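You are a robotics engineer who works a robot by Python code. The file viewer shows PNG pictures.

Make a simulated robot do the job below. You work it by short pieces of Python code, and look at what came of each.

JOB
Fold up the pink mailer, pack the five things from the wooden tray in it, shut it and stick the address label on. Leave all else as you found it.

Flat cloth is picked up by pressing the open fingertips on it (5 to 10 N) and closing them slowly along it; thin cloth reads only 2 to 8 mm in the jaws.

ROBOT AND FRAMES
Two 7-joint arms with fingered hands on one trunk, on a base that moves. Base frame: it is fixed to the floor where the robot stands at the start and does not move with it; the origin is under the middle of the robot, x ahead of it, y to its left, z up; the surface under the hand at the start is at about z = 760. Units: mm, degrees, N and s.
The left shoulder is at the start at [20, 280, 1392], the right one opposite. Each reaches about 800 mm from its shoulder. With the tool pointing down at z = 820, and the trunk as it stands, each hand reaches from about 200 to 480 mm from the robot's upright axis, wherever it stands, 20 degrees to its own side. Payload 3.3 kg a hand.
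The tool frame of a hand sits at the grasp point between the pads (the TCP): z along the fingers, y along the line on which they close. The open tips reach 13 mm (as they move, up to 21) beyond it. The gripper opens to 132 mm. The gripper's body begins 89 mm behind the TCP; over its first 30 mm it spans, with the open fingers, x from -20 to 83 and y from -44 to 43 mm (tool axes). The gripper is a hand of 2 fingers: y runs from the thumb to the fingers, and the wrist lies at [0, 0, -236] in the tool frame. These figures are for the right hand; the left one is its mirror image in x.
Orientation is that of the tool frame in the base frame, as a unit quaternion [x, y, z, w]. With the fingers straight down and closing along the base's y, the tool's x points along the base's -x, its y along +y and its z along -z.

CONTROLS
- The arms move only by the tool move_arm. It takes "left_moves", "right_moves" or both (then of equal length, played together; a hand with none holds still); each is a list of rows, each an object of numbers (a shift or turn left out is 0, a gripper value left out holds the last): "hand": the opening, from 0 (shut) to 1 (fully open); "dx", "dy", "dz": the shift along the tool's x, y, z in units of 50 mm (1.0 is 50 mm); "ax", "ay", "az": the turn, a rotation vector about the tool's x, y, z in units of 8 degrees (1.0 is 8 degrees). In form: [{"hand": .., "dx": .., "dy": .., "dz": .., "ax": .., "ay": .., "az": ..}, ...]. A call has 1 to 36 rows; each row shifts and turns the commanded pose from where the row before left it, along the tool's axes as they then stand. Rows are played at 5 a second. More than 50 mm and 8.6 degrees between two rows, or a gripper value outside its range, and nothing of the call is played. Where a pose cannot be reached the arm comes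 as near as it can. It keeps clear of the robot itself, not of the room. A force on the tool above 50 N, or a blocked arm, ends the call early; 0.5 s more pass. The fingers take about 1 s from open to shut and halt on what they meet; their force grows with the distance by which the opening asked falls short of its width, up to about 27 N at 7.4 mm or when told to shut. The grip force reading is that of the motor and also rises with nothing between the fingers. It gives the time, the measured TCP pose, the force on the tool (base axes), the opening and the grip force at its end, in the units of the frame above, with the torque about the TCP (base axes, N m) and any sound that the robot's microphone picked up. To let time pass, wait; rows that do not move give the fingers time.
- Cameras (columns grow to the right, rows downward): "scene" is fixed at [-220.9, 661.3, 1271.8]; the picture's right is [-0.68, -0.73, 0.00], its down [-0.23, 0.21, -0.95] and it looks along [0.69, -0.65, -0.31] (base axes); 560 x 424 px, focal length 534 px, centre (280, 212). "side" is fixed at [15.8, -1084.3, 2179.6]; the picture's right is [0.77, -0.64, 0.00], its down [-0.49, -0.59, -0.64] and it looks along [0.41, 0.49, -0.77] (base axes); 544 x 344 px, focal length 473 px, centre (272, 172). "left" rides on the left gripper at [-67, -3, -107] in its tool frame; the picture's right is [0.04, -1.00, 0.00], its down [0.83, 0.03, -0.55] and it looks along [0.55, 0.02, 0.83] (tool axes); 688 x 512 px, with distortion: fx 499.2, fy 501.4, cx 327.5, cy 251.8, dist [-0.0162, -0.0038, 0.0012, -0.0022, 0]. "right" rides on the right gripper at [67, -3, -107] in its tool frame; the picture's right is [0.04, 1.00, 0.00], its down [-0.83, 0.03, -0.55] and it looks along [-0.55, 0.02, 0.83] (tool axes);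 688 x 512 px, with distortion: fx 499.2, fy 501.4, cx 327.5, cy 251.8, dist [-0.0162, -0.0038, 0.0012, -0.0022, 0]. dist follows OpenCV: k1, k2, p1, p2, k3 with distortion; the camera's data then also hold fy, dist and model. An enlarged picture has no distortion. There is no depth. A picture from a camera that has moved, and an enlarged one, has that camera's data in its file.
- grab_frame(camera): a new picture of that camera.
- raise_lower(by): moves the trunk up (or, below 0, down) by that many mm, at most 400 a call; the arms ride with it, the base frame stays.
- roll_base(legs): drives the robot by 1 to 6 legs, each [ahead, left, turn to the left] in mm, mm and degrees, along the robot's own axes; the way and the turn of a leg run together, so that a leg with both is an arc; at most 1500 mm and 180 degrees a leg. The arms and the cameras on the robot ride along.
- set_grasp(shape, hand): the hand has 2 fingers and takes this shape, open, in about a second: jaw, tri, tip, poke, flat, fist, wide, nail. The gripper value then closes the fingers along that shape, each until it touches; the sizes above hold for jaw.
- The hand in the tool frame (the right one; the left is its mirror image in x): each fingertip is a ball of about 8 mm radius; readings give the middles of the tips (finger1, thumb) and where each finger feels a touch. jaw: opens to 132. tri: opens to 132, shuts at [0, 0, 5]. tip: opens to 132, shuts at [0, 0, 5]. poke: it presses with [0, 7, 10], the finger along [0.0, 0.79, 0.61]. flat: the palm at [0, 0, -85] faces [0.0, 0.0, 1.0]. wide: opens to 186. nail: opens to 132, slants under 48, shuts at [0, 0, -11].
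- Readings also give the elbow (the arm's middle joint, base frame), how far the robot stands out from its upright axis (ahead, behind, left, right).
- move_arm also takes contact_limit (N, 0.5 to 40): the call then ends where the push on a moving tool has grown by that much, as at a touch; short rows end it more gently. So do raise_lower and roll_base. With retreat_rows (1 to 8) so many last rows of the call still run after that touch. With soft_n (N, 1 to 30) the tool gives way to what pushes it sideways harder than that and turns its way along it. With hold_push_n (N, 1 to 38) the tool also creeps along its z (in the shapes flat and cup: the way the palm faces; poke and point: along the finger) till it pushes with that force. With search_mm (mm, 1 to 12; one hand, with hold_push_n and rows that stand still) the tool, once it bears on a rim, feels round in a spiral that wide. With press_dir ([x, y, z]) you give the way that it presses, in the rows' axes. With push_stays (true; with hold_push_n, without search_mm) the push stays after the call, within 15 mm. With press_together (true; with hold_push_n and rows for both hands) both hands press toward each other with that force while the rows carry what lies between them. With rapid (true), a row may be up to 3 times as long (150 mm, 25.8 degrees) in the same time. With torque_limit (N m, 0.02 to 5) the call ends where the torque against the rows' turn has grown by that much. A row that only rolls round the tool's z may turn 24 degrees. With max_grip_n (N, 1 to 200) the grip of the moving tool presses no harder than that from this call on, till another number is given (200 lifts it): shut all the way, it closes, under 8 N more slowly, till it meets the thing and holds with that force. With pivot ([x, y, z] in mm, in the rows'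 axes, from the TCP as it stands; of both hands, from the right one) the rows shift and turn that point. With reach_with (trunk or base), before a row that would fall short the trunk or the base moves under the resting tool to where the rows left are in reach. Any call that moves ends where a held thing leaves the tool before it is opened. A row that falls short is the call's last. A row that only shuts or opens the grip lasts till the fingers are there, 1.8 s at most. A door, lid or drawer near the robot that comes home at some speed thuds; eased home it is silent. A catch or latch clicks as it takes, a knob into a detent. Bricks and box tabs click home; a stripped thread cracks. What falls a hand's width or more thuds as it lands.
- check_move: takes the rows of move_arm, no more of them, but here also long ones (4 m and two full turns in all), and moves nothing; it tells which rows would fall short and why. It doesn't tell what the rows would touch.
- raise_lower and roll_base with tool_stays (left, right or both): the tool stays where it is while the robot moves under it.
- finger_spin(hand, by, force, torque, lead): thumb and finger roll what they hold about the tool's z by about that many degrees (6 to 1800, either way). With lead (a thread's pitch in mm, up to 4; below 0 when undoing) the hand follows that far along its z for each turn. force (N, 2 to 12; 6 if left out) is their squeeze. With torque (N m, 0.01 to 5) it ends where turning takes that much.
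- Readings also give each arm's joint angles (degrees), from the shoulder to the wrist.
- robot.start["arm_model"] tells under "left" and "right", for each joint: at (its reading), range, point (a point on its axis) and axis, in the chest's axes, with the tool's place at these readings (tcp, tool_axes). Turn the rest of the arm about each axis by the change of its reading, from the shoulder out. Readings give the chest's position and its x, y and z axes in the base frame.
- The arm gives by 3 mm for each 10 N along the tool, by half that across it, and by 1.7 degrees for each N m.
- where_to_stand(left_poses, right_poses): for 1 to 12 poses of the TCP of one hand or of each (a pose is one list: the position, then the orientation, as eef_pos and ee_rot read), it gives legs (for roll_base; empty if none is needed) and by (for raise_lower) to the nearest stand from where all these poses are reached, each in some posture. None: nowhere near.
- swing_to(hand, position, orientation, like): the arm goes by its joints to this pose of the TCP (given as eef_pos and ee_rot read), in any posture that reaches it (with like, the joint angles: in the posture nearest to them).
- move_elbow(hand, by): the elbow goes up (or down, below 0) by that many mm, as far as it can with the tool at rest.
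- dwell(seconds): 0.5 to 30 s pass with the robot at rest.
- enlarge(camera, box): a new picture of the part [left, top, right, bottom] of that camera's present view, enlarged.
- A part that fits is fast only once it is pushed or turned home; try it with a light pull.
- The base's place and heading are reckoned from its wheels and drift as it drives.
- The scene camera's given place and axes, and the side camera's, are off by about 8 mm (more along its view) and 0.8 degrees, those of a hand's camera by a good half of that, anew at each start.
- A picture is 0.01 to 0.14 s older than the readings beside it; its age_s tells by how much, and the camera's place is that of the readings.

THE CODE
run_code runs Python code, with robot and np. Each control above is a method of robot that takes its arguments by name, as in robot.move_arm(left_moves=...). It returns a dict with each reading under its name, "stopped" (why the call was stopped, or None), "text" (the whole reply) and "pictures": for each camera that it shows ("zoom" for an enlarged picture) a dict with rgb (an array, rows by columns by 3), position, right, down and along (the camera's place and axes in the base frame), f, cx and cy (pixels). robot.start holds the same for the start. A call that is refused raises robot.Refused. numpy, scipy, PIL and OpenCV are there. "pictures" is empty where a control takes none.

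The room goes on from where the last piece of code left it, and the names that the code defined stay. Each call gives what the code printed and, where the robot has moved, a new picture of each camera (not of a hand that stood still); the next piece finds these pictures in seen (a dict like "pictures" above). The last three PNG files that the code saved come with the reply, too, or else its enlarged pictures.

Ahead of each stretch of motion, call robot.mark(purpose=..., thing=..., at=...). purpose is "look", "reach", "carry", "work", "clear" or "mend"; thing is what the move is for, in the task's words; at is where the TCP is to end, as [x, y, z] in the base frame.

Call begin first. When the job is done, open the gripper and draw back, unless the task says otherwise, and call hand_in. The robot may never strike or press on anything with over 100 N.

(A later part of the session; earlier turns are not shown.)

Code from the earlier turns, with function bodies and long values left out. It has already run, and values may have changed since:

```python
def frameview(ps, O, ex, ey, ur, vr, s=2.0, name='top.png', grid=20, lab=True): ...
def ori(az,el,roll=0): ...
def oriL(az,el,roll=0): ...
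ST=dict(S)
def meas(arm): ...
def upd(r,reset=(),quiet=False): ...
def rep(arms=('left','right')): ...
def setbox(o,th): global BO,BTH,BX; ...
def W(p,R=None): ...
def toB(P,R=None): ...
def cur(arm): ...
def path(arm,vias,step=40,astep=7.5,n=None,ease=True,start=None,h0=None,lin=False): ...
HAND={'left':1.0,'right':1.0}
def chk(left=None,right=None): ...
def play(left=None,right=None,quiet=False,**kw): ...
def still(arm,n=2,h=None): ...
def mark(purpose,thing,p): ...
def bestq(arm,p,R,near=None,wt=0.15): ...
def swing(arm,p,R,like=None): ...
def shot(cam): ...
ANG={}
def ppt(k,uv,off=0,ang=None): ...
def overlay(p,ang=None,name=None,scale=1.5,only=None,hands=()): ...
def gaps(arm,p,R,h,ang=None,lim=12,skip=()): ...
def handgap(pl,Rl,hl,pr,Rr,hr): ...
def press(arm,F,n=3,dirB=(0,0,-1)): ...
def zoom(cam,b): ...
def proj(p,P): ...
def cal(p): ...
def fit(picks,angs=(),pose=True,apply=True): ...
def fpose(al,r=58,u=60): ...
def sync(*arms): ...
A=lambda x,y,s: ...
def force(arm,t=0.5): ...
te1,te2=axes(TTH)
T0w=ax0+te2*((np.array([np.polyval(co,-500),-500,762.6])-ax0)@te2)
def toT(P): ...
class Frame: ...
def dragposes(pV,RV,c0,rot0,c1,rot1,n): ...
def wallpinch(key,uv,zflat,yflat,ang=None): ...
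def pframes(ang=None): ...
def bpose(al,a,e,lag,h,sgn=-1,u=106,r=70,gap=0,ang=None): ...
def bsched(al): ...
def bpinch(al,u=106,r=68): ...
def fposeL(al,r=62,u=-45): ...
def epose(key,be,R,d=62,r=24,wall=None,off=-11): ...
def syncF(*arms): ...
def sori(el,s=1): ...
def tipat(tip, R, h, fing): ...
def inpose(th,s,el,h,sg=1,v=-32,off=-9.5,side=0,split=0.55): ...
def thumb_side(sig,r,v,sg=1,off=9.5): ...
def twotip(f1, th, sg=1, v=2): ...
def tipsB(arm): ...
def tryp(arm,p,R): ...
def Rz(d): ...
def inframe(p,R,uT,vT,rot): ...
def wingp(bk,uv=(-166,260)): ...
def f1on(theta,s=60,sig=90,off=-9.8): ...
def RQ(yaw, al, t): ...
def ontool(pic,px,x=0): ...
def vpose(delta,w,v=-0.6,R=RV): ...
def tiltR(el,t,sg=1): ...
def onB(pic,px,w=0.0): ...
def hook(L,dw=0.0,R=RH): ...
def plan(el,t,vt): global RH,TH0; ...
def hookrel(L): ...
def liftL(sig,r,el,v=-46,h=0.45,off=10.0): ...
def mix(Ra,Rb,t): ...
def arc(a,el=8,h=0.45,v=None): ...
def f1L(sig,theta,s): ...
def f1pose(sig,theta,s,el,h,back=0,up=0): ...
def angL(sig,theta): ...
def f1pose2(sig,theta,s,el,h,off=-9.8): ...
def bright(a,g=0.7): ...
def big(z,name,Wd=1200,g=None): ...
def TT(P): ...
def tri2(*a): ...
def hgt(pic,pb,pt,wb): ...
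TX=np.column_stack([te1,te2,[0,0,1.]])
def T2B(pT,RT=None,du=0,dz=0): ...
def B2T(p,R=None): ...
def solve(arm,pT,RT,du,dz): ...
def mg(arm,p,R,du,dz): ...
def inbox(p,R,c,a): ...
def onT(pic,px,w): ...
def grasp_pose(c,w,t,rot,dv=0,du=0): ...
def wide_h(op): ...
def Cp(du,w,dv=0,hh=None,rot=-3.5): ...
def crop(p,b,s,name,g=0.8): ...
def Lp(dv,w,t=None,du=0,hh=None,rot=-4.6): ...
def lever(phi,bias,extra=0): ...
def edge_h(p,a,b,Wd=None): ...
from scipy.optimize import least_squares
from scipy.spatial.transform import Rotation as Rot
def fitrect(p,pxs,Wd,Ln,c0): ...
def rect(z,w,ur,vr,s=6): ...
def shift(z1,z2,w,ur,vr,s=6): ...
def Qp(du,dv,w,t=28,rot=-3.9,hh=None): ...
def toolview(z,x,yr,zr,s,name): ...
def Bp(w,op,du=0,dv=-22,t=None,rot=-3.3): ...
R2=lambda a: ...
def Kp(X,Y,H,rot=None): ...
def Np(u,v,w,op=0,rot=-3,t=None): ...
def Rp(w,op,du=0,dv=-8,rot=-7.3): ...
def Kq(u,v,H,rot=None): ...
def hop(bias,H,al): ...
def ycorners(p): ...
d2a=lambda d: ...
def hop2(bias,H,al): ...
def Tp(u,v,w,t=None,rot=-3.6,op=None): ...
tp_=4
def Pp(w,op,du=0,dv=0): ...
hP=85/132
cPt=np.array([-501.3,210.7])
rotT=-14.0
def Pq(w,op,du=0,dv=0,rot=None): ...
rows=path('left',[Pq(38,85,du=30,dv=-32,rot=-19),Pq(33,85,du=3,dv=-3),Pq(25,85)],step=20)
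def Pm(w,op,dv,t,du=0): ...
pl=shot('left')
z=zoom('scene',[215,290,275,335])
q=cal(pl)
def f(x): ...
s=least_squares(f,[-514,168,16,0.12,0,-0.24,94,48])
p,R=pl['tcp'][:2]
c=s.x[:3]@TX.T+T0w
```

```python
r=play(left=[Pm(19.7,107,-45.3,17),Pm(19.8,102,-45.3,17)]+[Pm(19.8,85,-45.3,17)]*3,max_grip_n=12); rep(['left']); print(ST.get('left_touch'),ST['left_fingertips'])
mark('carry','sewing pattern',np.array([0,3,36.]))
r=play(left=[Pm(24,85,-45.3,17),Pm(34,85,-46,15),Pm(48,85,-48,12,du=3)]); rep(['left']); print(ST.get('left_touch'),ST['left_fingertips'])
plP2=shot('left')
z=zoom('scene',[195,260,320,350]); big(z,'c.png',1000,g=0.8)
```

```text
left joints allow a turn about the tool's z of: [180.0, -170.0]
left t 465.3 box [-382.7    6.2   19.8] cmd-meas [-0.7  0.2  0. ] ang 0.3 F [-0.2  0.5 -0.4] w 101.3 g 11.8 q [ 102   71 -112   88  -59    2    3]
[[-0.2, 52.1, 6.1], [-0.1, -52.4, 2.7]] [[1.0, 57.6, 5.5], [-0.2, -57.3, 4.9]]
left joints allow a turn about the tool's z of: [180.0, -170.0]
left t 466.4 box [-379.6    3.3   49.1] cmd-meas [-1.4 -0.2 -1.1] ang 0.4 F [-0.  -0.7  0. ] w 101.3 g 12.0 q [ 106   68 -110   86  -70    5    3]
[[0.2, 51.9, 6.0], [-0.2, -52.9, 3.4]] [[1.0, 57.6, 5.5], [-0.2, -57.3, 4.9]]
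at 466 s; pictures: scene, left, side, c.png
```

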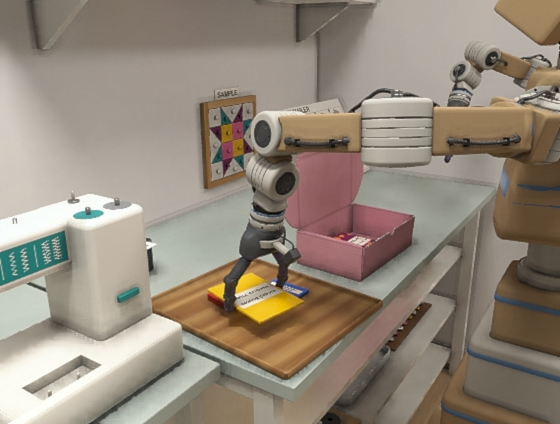

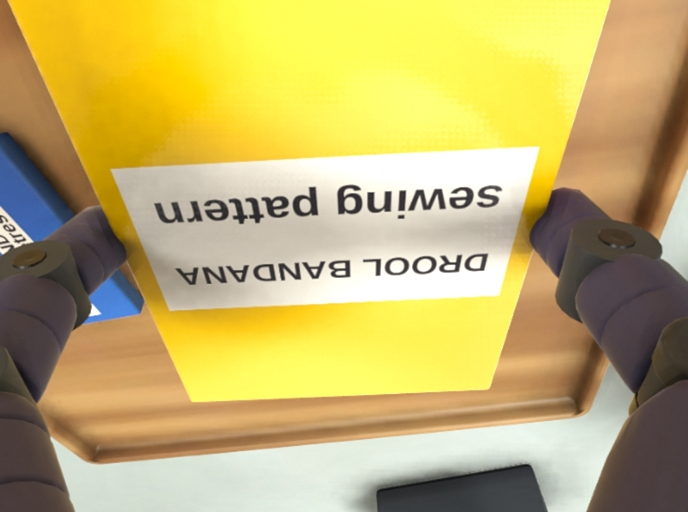

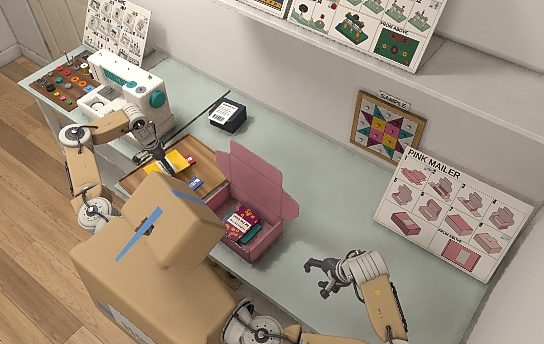

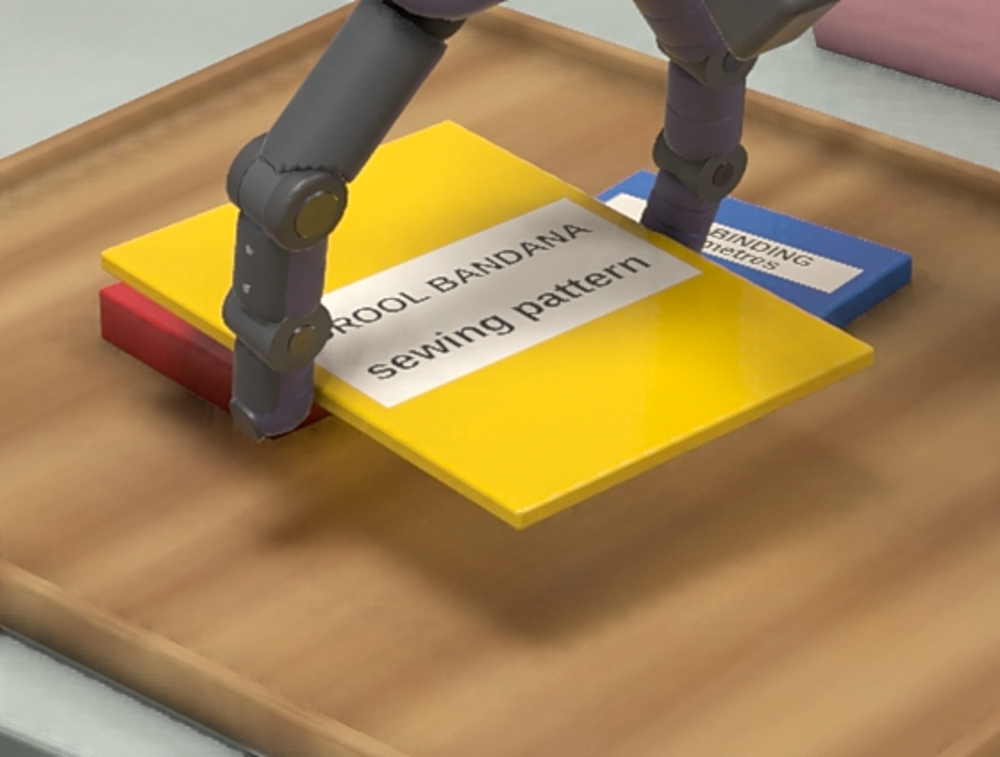

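```python
Rb=tiltR(90,10,-1); p0,R0=cur('left')
rows=path('left',[(np.array([-345,-2,80.]),mix(R0,Rb,0.3),hP),(np.array([-255,-9,114.]),mix(R0,Rb,0.85),hP),(np.array([-150,-9,118.]),Rb,hP),(np.array([-40,-6,116.]),Rb,hP),(np.array([0,0,97.]),Rb,hP)],step=32)
for x in rows:
    g=gaps('left',x[0],x[1],0.78,ANG)
    if g: print(np.round(x[0]),g)
print(gaps('left',np.array([0,5,31.]),Rb,0.85,ANG))
chk(left=rows+[(np.array([0,3,60.]),Rb,hP),(np.array([0,5,31.]),Rb,hP)])
r=play(left=rows+[rows[-1]]); rep(['left']); print(ST.get('left_touch'))
pl=shot('left'); big(pl,'a.png',900,g=0.8)
z=zoom('scene',[285,185,425,285]); big(z,'c.png',1000,g=0.8)
```

```text
{}
left_moves 16 every row is in reach
left fingertips at the last pose, as now bent (base frame): [[527.0, -343.0, 787.0], [505.0, -229.0, 788.0]]
left joints allow a turn about the tool's z of: [270.0, -80.0]
left t 470.4 box [ 0.7 -0.1 96.4] cmd-meas [-0.7  0.1  0.6] ang 0.6 F [-0.2  0.1 -0.5] w 100.6 g 12.1 q [ 116   12 -110  106  -70    7   90]
[[0.0, 51.9, 5.3], [0.4, -52.8, 3.4]]
at 470 s; pictures: scene, left, side, a.png, c.png
```

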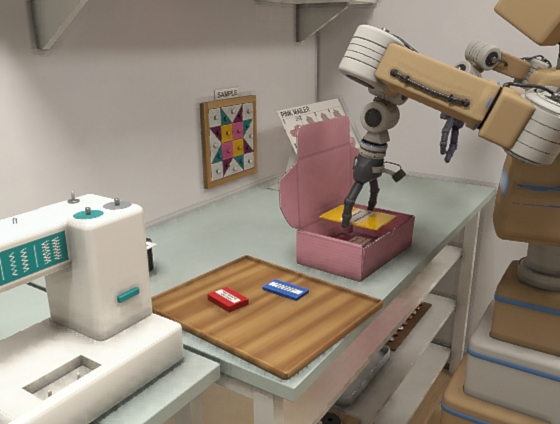

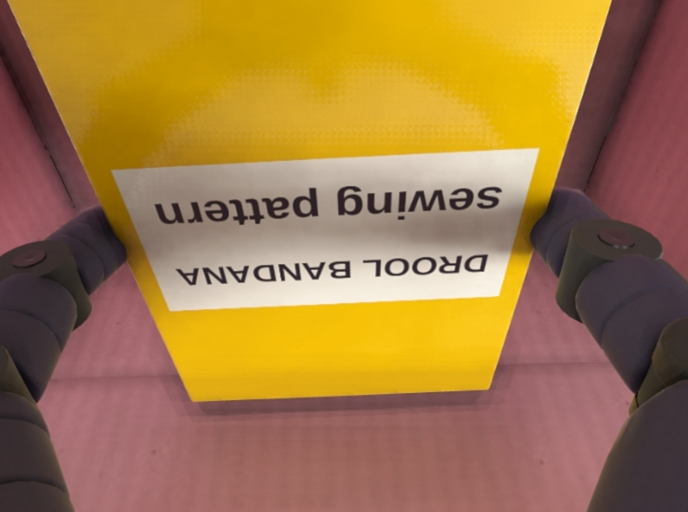

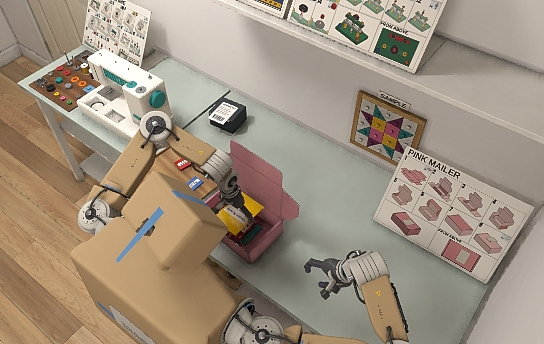

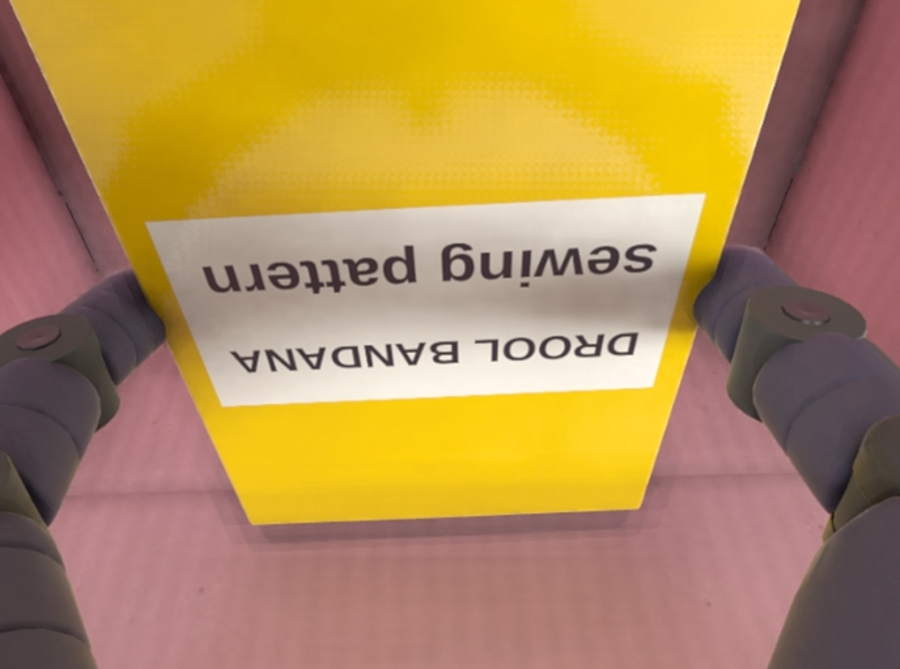

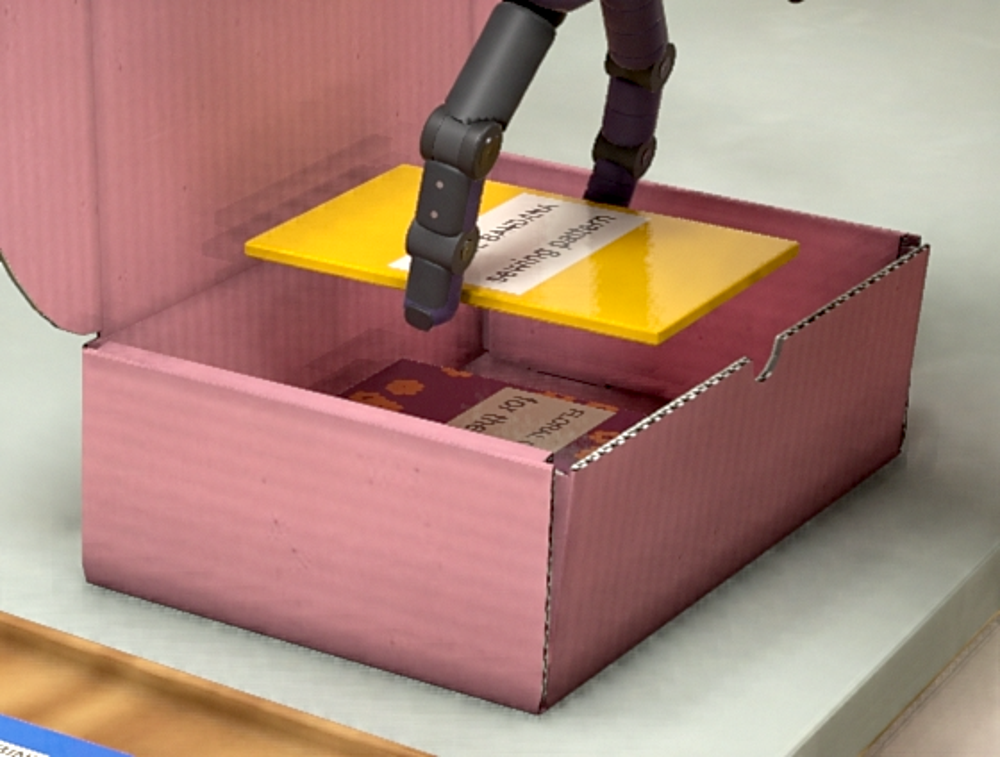

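```python
q=cal(pl)
print('plate back',np.round(onB(q,(193,402),93.5),1),np.round(onB(q,(490,389.5),93.5),1))
for w in (77,80,83): print('crease',w,np.round(onB(q,(80,377.5),w),1),np.round(onB(q,(570,363.5),w),1))
print('floor corners',np.round(onB(q,(76,207),2.5),1),np.round(onB(q,(584,190),2.5),1))
print(ppt('lid',0,170,ANG) if 0 else '', {k:round(float(v),1) for k,v in ANG.items()})
```

```text
plate back [48.2 73.3 93.5] [-55.2  73.3  93.5]
crease 77 [97.  80.5 77. ] [-92.3  85.3  77. ]
crease 80 [94.2 75.9 80. ] [-89.9  80.6  80. ]
crease 83 [91.3 71.3 83. ] [-87.4  75.9  83. ]
floor corners [114.7  55.4   2.5] [-118.6   60.1    2.5]
 {'front': 85.5, 'pitch': 0.0, 'z': 0.0, 'roll': 0.0, 'back': 88.8, 'lid': -0.8, 'tuck': 0.0, 'sideL': 90.0, 'beR': 90.0, 'feR': 90.0, 'stripR': 90.0, 'inR': 90.0, 'sideR': 90.0, 'wingL': 1.1, 'beL': 90.0, 'feL': 90.0, 'stripL': 90.0, 'inL': 90.0}
at 470 s; pictures: none, as the robot has not moved
```

```python
mark('carry','sewing pattern',np.array([0,4,31.]))
r=play(left=path('left',[(np.array([2,1,65.]),Rb,hP),(np.array([2,2.5,37.]),Rb,hP)],step=22)); rep(['left'])
if not r['stopped']:
    r=play(left=[(np.array([2,4.3,34.]),Rb,hP),(np.array([2,4.5,29.5]),Rb,hP)],contact_limit=2.0); rep(['left']); print(ST.get('left_touch'))
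pl=shot('left'); big(pl,'a.png',900,g=0.7)
pr=shot('right'); z=zoom('right',[430,10,688,250]); big(z,'b.png',900,g=0.7)
```

```text
left joints allow a turn about the tool's z of: [270.0, -90.0]
left t 471.6 box [ 2.2  1.1 36.5] cmd-meas [-0.2  1.4  0.5] ang 0.6 F [ 0.1 -0.5 -0.7] w 100.6 g 11.6 q [ 108   10 -114  103  -66   -1   89]
STOPPED: stopped in row 2 (left hand): the force on the tool changed by as much as was asked; the commanded pose now lies on the row's line, as far along as the tool got
left joints allow a turn about the tool's z of: [270.0, -90.0]|stopped in row 2 (left hand): the force on the tool changed by as much as was asked; the commanded pose now lies on the row's line, as far along as the tool got
left t 472.7 box [ 1.7  4.7 32.9] cmd-meas [0. 0. 0.] ang 0.0 F [-1.  -0.1 -0.5] w 99.7 g 12.1 q [ 108    9 -115  102  -65   -1   88]
[[0.0, 51.7, 4.4], [0.0, -52.2, 2.8]]
at 473 s; pictures: scene, left, side, a.png, b.png
```

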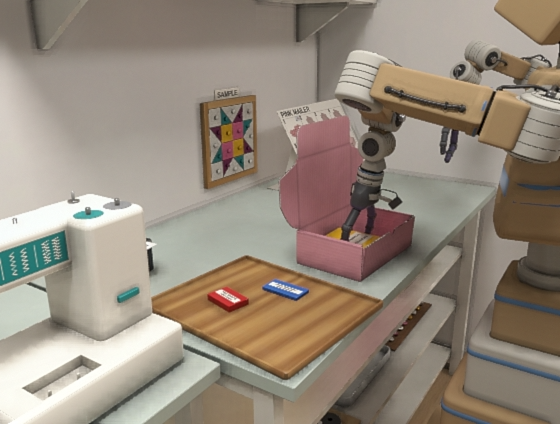

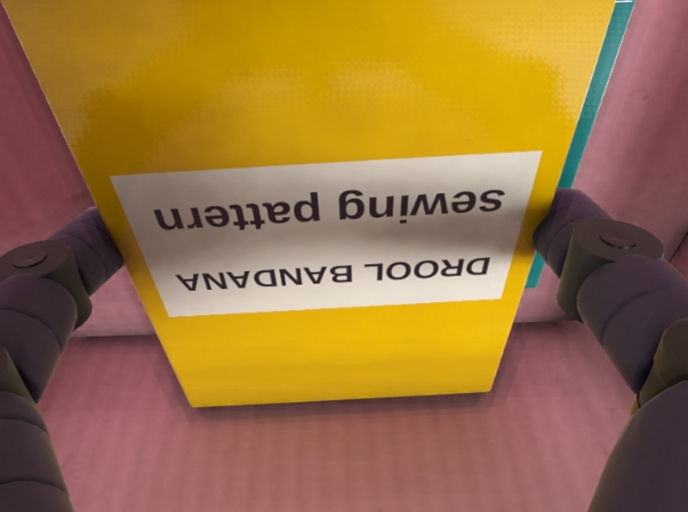

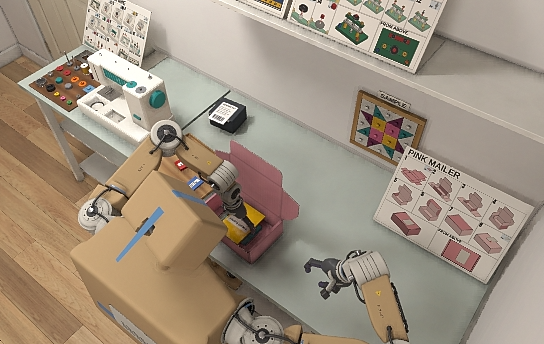

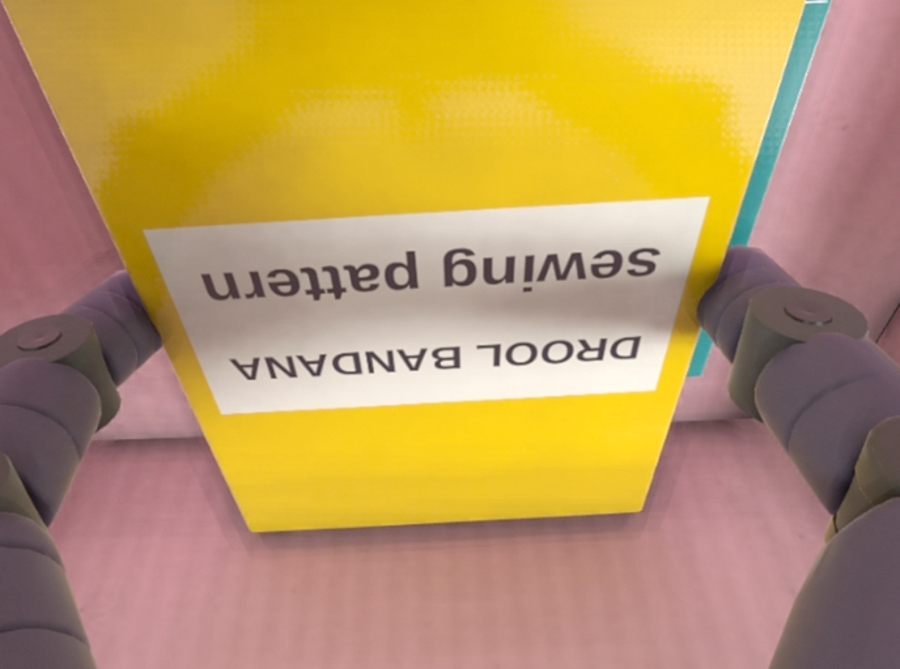

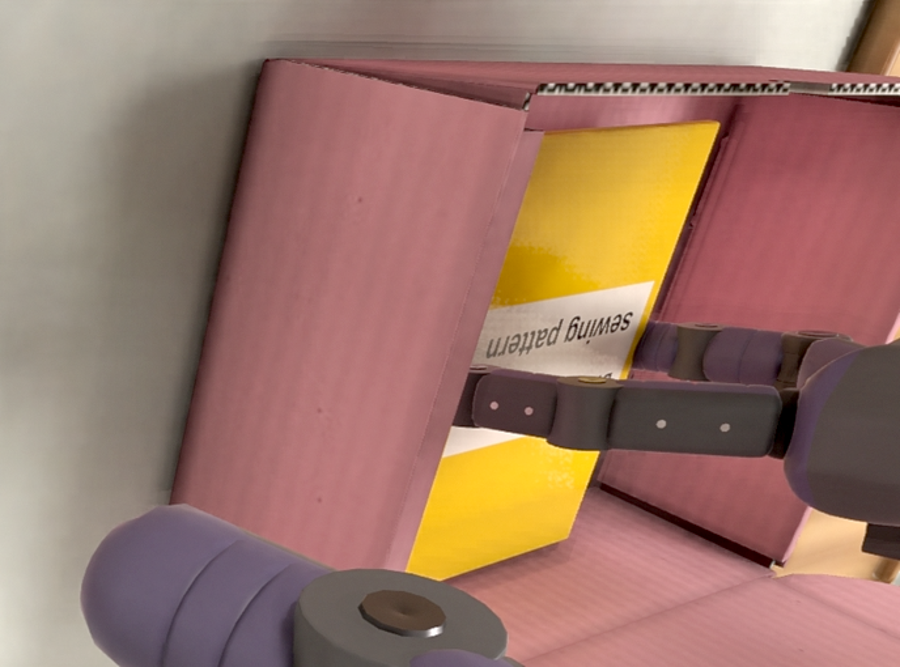

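```python
s0=dict(robot.start['pictures']['scene']); s0['cam']='scene'
frameview([cal(s0)],T0w+[0,0,12.5],te1,te2,(-660,-290),(-40,420),2,'a.png',20)
zs=zoom('scene',[140,240,390,390]); frameview([cal(zs)],T0w+[0,0,12.5],te1,te2,(-660,-290),(-40,420),2,'b.png',20)
frameview([cal(zs)],T0w+[0,0,15.3],te1,te2,(-560,-340),(100,320),4,'c.png',10)
```

```text
at 473 s; pictures: a.png, b.png, c.png
```

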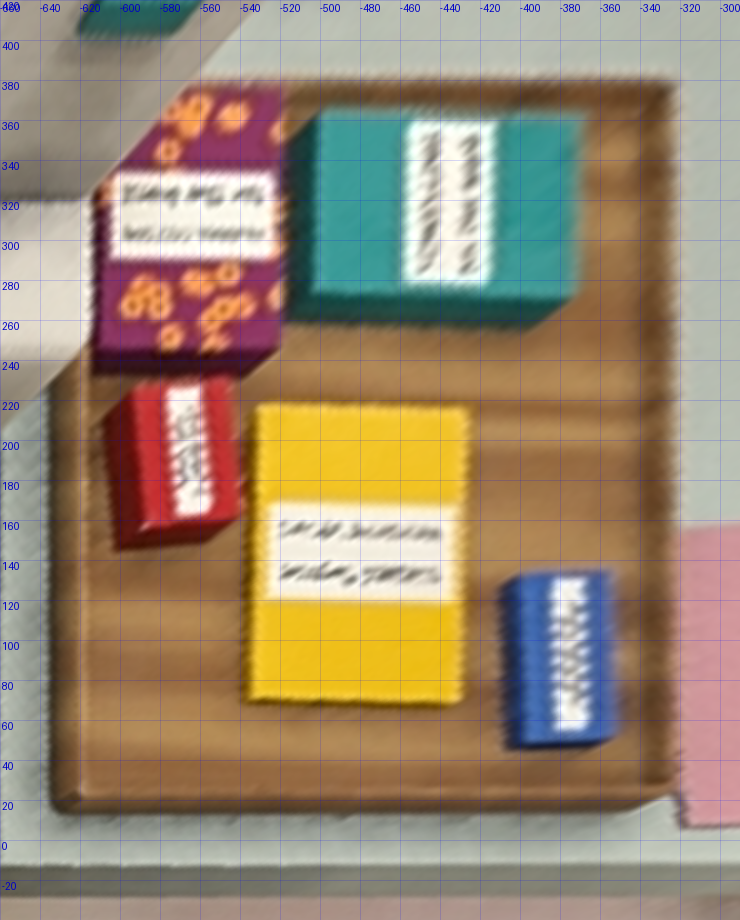

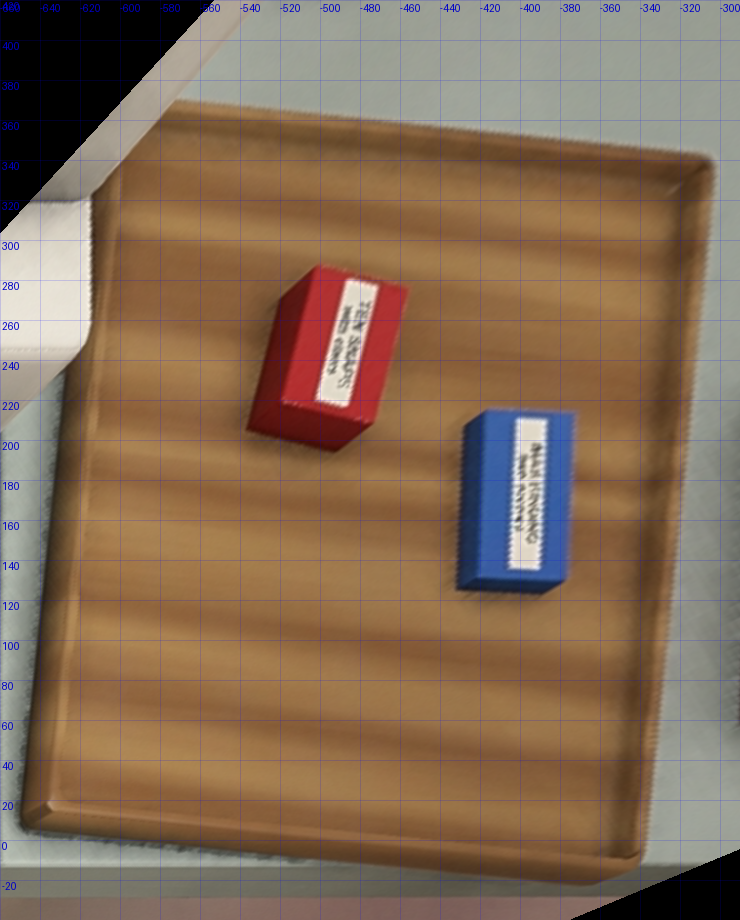

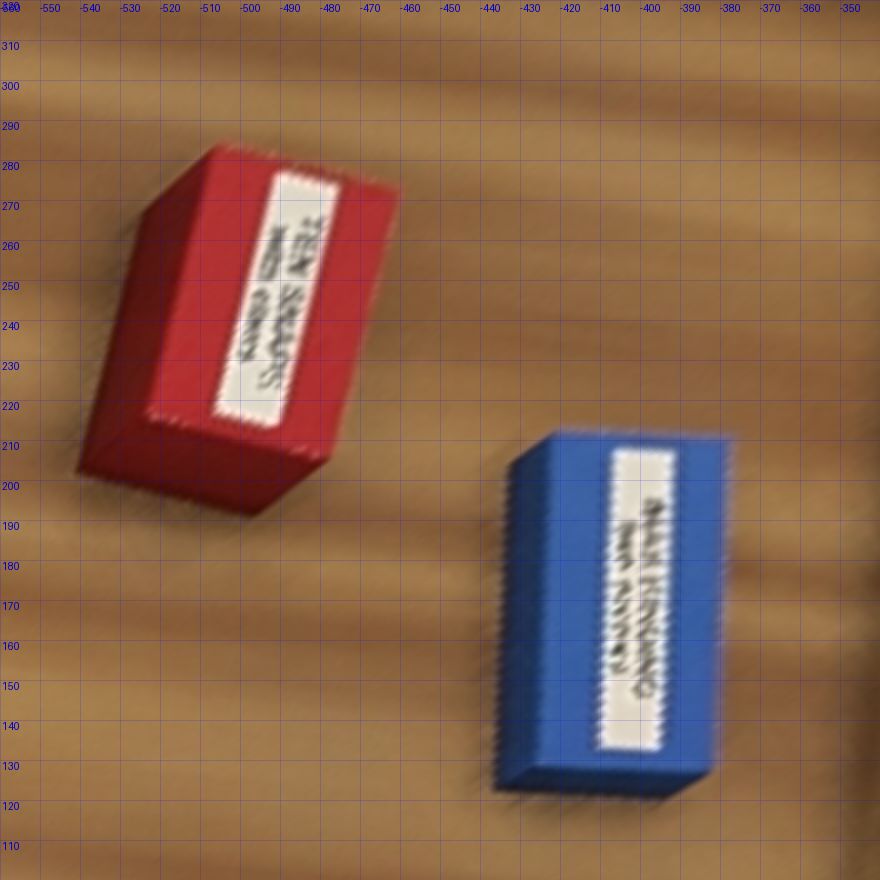

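```python
import inspect
rep(['left','right'])
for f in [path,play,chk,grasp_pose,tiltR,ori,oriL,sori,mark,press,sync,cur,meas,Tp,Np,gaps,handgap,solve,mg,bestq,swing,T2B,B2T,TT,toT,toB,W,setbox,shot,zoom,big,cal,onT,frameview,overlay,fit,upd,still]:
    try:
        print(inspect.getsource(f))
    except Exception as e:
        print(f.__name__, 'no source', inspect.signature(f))
```

```text
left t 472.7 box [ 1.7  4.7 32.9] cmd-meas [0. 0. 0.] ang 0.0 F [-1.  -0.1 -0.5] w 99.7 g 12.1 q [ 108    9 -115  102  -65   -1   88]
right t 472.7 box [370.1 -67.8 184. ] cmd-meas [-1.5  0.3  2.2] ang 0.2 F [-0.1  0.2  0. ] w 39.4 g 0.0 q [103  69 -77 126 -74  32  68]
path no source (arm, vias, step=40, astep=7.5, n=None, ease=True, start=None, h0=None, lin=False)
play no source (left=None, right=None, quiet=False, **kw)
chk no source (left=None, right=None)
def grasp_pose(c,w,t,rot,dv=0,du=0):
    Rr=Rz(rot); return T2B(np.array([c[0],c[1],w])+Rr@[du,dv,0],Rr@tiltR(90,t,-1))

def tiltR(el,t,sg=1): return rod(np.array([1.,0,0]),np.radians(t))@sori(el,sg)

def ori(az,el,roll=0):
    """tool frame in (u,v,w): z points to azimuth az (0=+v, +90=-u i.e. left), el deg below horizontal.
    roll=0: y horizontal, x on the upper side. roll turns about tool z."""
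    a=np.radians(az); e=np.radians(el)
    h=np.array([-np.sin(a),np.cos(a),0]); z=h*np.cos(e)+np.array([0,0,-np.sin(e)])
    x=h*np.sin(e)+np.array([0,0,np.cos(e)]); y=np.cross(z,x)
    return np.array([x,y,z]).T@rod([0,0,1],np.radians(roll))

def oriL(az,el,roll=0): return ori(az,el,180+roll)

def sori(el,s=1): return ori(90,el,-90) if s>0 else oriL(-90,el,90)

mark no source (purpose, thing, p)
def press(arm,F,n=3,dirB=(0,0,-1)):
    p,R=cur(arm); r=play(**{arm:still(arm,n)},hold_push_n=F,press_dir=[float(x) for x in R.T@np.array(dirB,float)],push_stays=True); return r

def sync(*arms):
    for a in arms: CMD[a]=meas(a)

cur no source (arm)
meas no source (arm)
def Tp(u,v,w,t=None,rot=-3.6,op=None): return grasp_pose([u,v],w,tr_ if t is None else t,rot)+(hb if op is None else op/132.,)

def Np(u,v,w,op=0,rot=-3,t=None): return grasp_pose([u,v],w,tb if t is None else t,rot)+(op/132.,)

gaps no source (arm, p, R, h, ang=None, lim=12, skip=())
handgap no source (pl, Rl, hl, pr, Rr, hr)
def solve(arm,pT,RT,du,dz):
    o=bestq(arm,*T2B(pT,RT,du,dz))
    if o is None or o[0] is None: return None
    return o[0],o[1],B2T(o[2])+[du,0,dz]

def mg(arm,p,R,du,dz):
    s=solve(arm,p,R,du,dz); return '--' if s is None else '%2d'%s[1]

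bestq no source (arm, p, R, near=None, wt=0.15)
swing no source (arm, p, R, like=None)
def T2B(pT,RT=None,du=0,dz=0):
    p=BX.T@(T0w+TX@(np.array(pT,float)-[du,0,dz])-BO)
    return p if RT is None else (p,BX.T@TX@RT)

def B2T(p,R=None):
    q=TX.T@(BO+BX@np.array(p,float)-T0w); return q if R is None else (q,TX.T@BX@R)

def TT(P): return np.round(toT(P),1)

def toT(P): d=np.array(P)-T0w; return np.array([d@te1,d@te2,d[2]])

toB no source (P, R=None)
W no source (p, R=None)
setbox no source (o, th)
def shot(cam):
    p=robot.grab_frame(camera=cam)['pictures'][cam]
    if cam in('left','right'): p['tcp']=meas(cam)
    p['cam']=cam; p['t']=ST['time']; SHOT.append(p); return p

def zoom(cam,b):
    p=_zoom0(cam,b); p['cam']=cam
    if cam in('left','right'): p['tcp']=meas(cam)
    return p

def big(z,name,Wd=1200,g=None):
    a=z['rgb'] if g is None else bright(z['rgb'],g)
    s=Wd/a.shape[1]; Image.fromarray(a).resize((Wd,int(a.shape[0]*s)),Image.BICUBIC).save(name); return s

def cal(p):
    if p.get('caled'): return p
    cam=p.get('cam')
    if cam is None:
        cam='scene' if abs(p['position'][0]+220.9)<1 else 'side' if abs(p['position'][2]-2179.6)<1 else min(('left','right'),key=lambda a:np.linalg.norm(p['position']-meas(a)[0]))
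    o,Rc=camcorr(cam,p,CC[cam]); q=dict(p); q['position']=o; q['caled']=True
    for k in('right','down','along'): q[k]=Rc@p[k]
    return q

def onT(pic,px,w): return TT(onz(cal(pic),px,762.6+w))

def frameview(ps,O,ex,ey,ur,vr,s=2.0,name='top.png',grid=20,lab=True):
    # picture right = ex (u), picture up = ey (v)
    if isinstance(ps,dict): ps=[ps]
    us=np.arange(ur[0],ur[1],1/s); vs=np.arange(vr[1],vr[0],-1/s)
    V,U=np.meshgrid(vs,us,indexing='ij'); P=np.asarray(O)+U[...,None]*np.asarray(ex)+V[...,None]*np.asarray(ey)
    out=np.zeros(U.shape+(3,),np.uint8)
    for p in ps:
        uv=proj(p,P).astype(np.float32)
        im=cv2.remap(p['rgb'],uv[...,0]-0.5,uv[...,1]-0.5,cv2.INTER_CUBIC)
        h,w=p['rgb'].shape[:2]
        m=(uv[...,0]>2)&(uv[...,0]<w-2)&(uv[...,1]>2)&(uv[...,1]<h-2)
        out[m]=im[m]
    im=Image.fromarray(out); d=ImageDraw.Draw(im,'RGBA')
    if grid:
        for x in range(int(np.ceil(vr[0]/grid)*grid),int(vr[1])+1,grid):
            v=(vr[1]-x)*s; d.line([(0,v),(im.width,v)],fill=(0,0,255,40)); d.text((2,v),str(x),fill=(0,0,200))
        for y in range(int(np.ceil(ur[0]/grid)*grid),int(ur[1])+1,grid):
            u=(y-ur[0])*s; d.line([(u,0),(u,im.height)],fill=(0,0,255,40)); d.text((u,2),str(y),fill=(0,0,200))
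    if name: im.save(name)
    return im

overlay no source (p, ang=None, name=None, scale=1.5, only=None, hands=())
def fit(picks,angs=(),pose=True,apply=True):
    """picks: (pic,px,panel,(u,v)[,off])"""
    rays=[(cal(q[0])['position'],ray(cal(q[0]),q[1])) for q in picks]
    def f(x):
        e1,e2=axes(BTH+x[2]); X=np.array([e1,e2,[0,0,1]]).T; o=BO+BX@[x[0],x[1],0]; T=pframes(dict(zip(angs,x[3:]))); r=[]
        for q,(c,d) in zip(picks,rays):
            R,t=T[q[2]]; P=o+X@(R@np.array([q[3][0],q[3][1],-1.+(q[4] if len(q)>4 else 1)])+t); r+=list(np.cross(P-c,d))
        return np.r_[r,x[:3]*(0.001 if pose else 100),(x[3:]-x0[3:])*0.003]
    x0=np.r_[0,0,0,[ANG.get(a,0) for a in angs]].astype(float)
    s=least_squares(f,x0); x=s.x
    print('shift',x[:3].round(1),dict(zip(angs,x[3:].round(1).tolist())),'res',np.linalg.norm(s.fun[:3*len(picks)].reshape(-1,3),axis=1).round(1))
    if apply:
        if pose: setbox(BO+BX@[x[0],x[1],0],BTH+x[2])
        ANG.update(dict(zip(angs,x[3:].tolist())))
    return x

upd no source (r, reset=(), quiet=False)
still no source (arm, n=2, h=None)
at 473 s; pictures: none, as the robot has not moved
```

```python
ps=shot('scene'); pd=shot('side'); pl=shot('left')
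big(ps,'a.png',1120); big(pd,'b.png',1088); big(pl,'c.png',1032)
print(ANG, BO, BTH, HAND, hP, np.round(Rb,3))
print(tipsB('left'))
print(ST.keys())
```

```text
{'front': 85.5, 'pitch': 0, 'z': 0, 'roll': 0, 'back': 88.84447437755327, 'lid': -0.8097048567858323, 'tuck': 0, 'sideL': 90, 'beR': 90, 'feR': 90, 'stripR': 90, 'inR': 90, 'sideR': 90, 'wingL': 1.065930074634392, 'beL': 90, 'feL': 90, 'stripL': 90, 'inL': 90} [ 511.98476299 -286.40808039  762.6       ] 11.114404612000719 {'left': 0.6439393939393939, 'right': np.float64(0.3)} 0.6439393939393939 [[-0.     1.     0.   ]
 [ 0.985  0.     0.174]
 [ 0.174  0.    -0.985]]
[array([58.2,  4.8, 26.8]), array([-57.5,   5.5,  28.4])]
dict_keys(['stopped', 'text', 'time', 'left_eef_pos', 'left_ee_rot', 'left_contact_force', 'left_moment', 'left_width', 'left_grasp_force', 'left_shape', 'left_fingertips', 'left_joint angles', 'left_elbow', 'right_eef_pos', 'right_ee_rot', 'right_contact_force', 'right_moment', 'right_width', 'right_grasp_force', 'right_shape', 'right_fingertips', 'right_joint angles', 'right_elbow', 'trunk travel left (down, up)', 'robot x, y, heading', 'stands out', 'chest position', 'chest axes', 'pictures', 'arm_model', "left joints allow a turn about the tool's z of", 'stopped in row 5 (left hand)', 'left_mean force', 'left_still pressing with', 'right_mean force', "right joints allow a turn about the tool's z of", 'right_touch', 'stopped in row 5 (right hand)', 'right_still pressing with', 'stopped in row 4 (left hand)', 'stopped in row 2 (left hand)', 'stopped in row 7 (left hand)', 'heard', 'stopped in row 14 (left hand)', 'stopped in row 3 (left hand)', 'stopped in row 1 (left hand)', 'left_touch'])
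at 473 s; pictures: a.png, b.png, c.png
```

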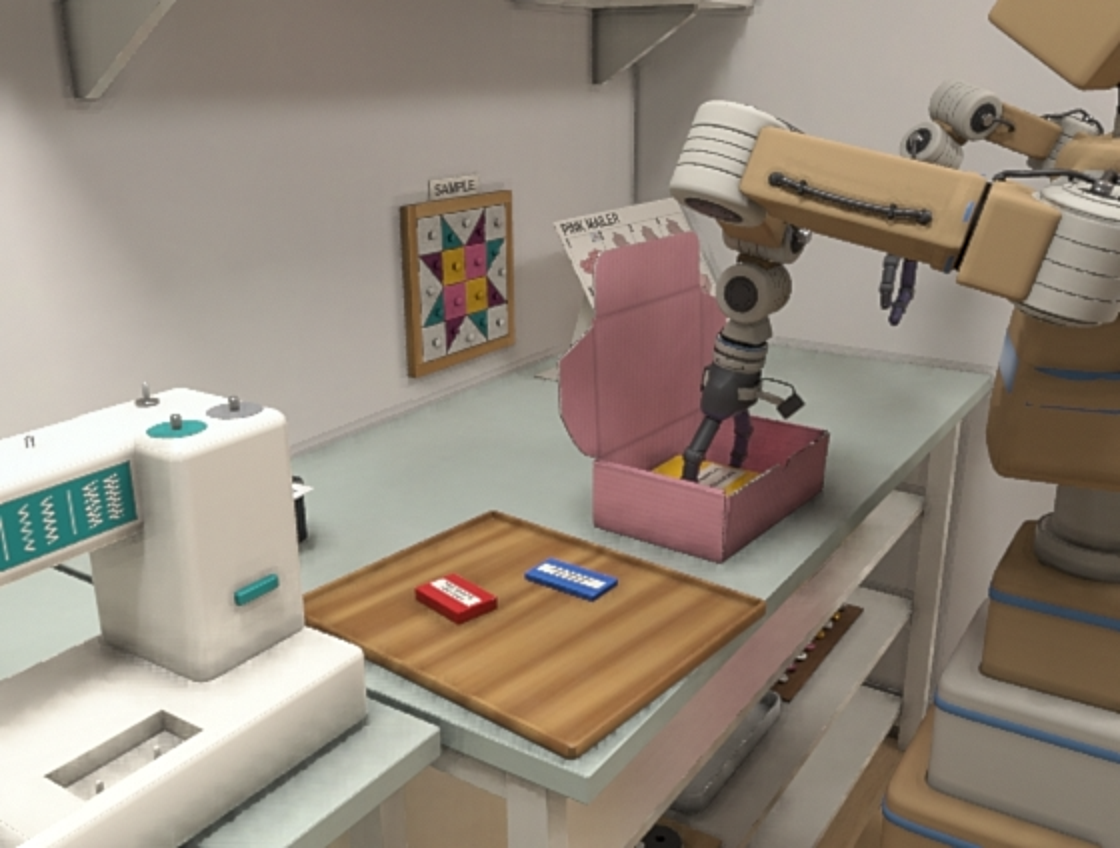

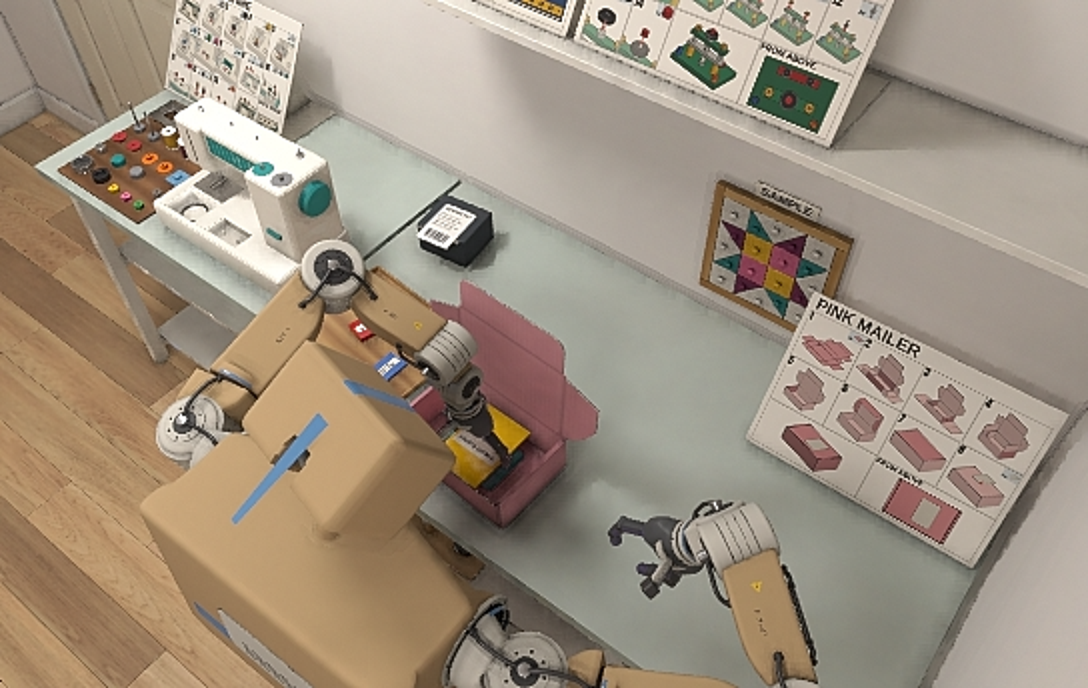

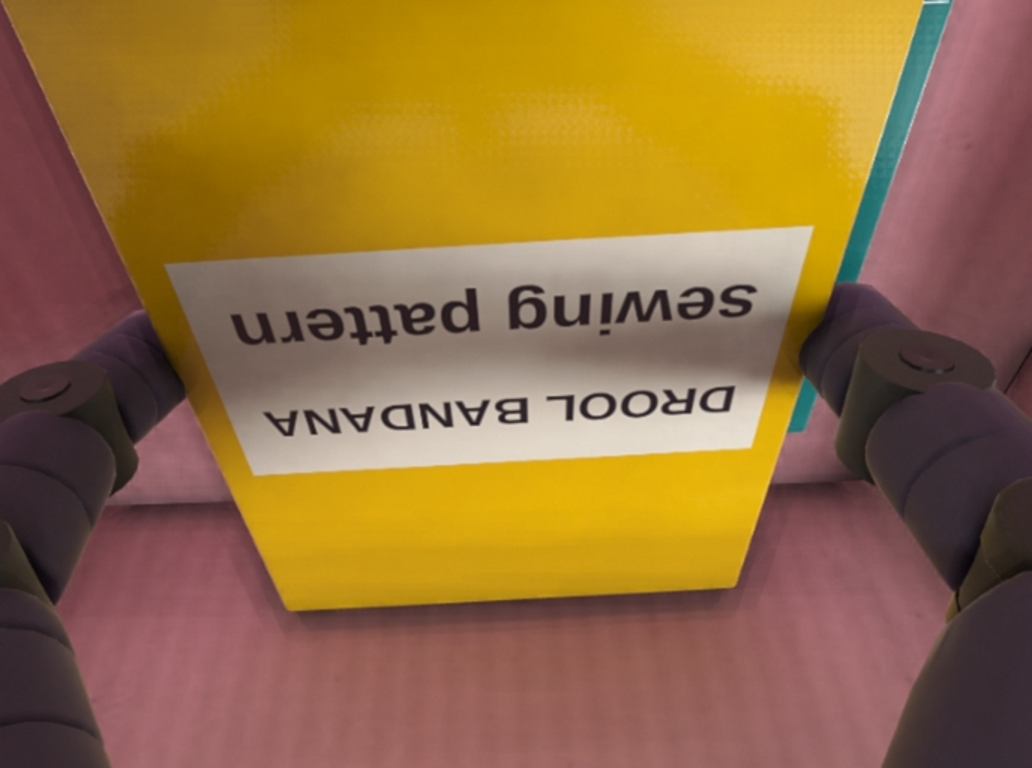

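```python
z=zoom('scene',[140,240,400,390]); zz=z
frameview([cal(z)],T0w+[0,0,15],te1,te2,(-680,-260),(-40,420),2.4,'a.png',20)
z2=zoom('side',[365,130,544,295]); big(z2,'b.png',1200)
z3=zoom('scene',[195,270,320,320]); frameview([cal(z3)],T0w+[0,0,15.5],te1,te2,(-560,-340),(100,300),5,'c.png',20)
```

```text
at 473 s; pictures: a.png, b.png, c.png
```

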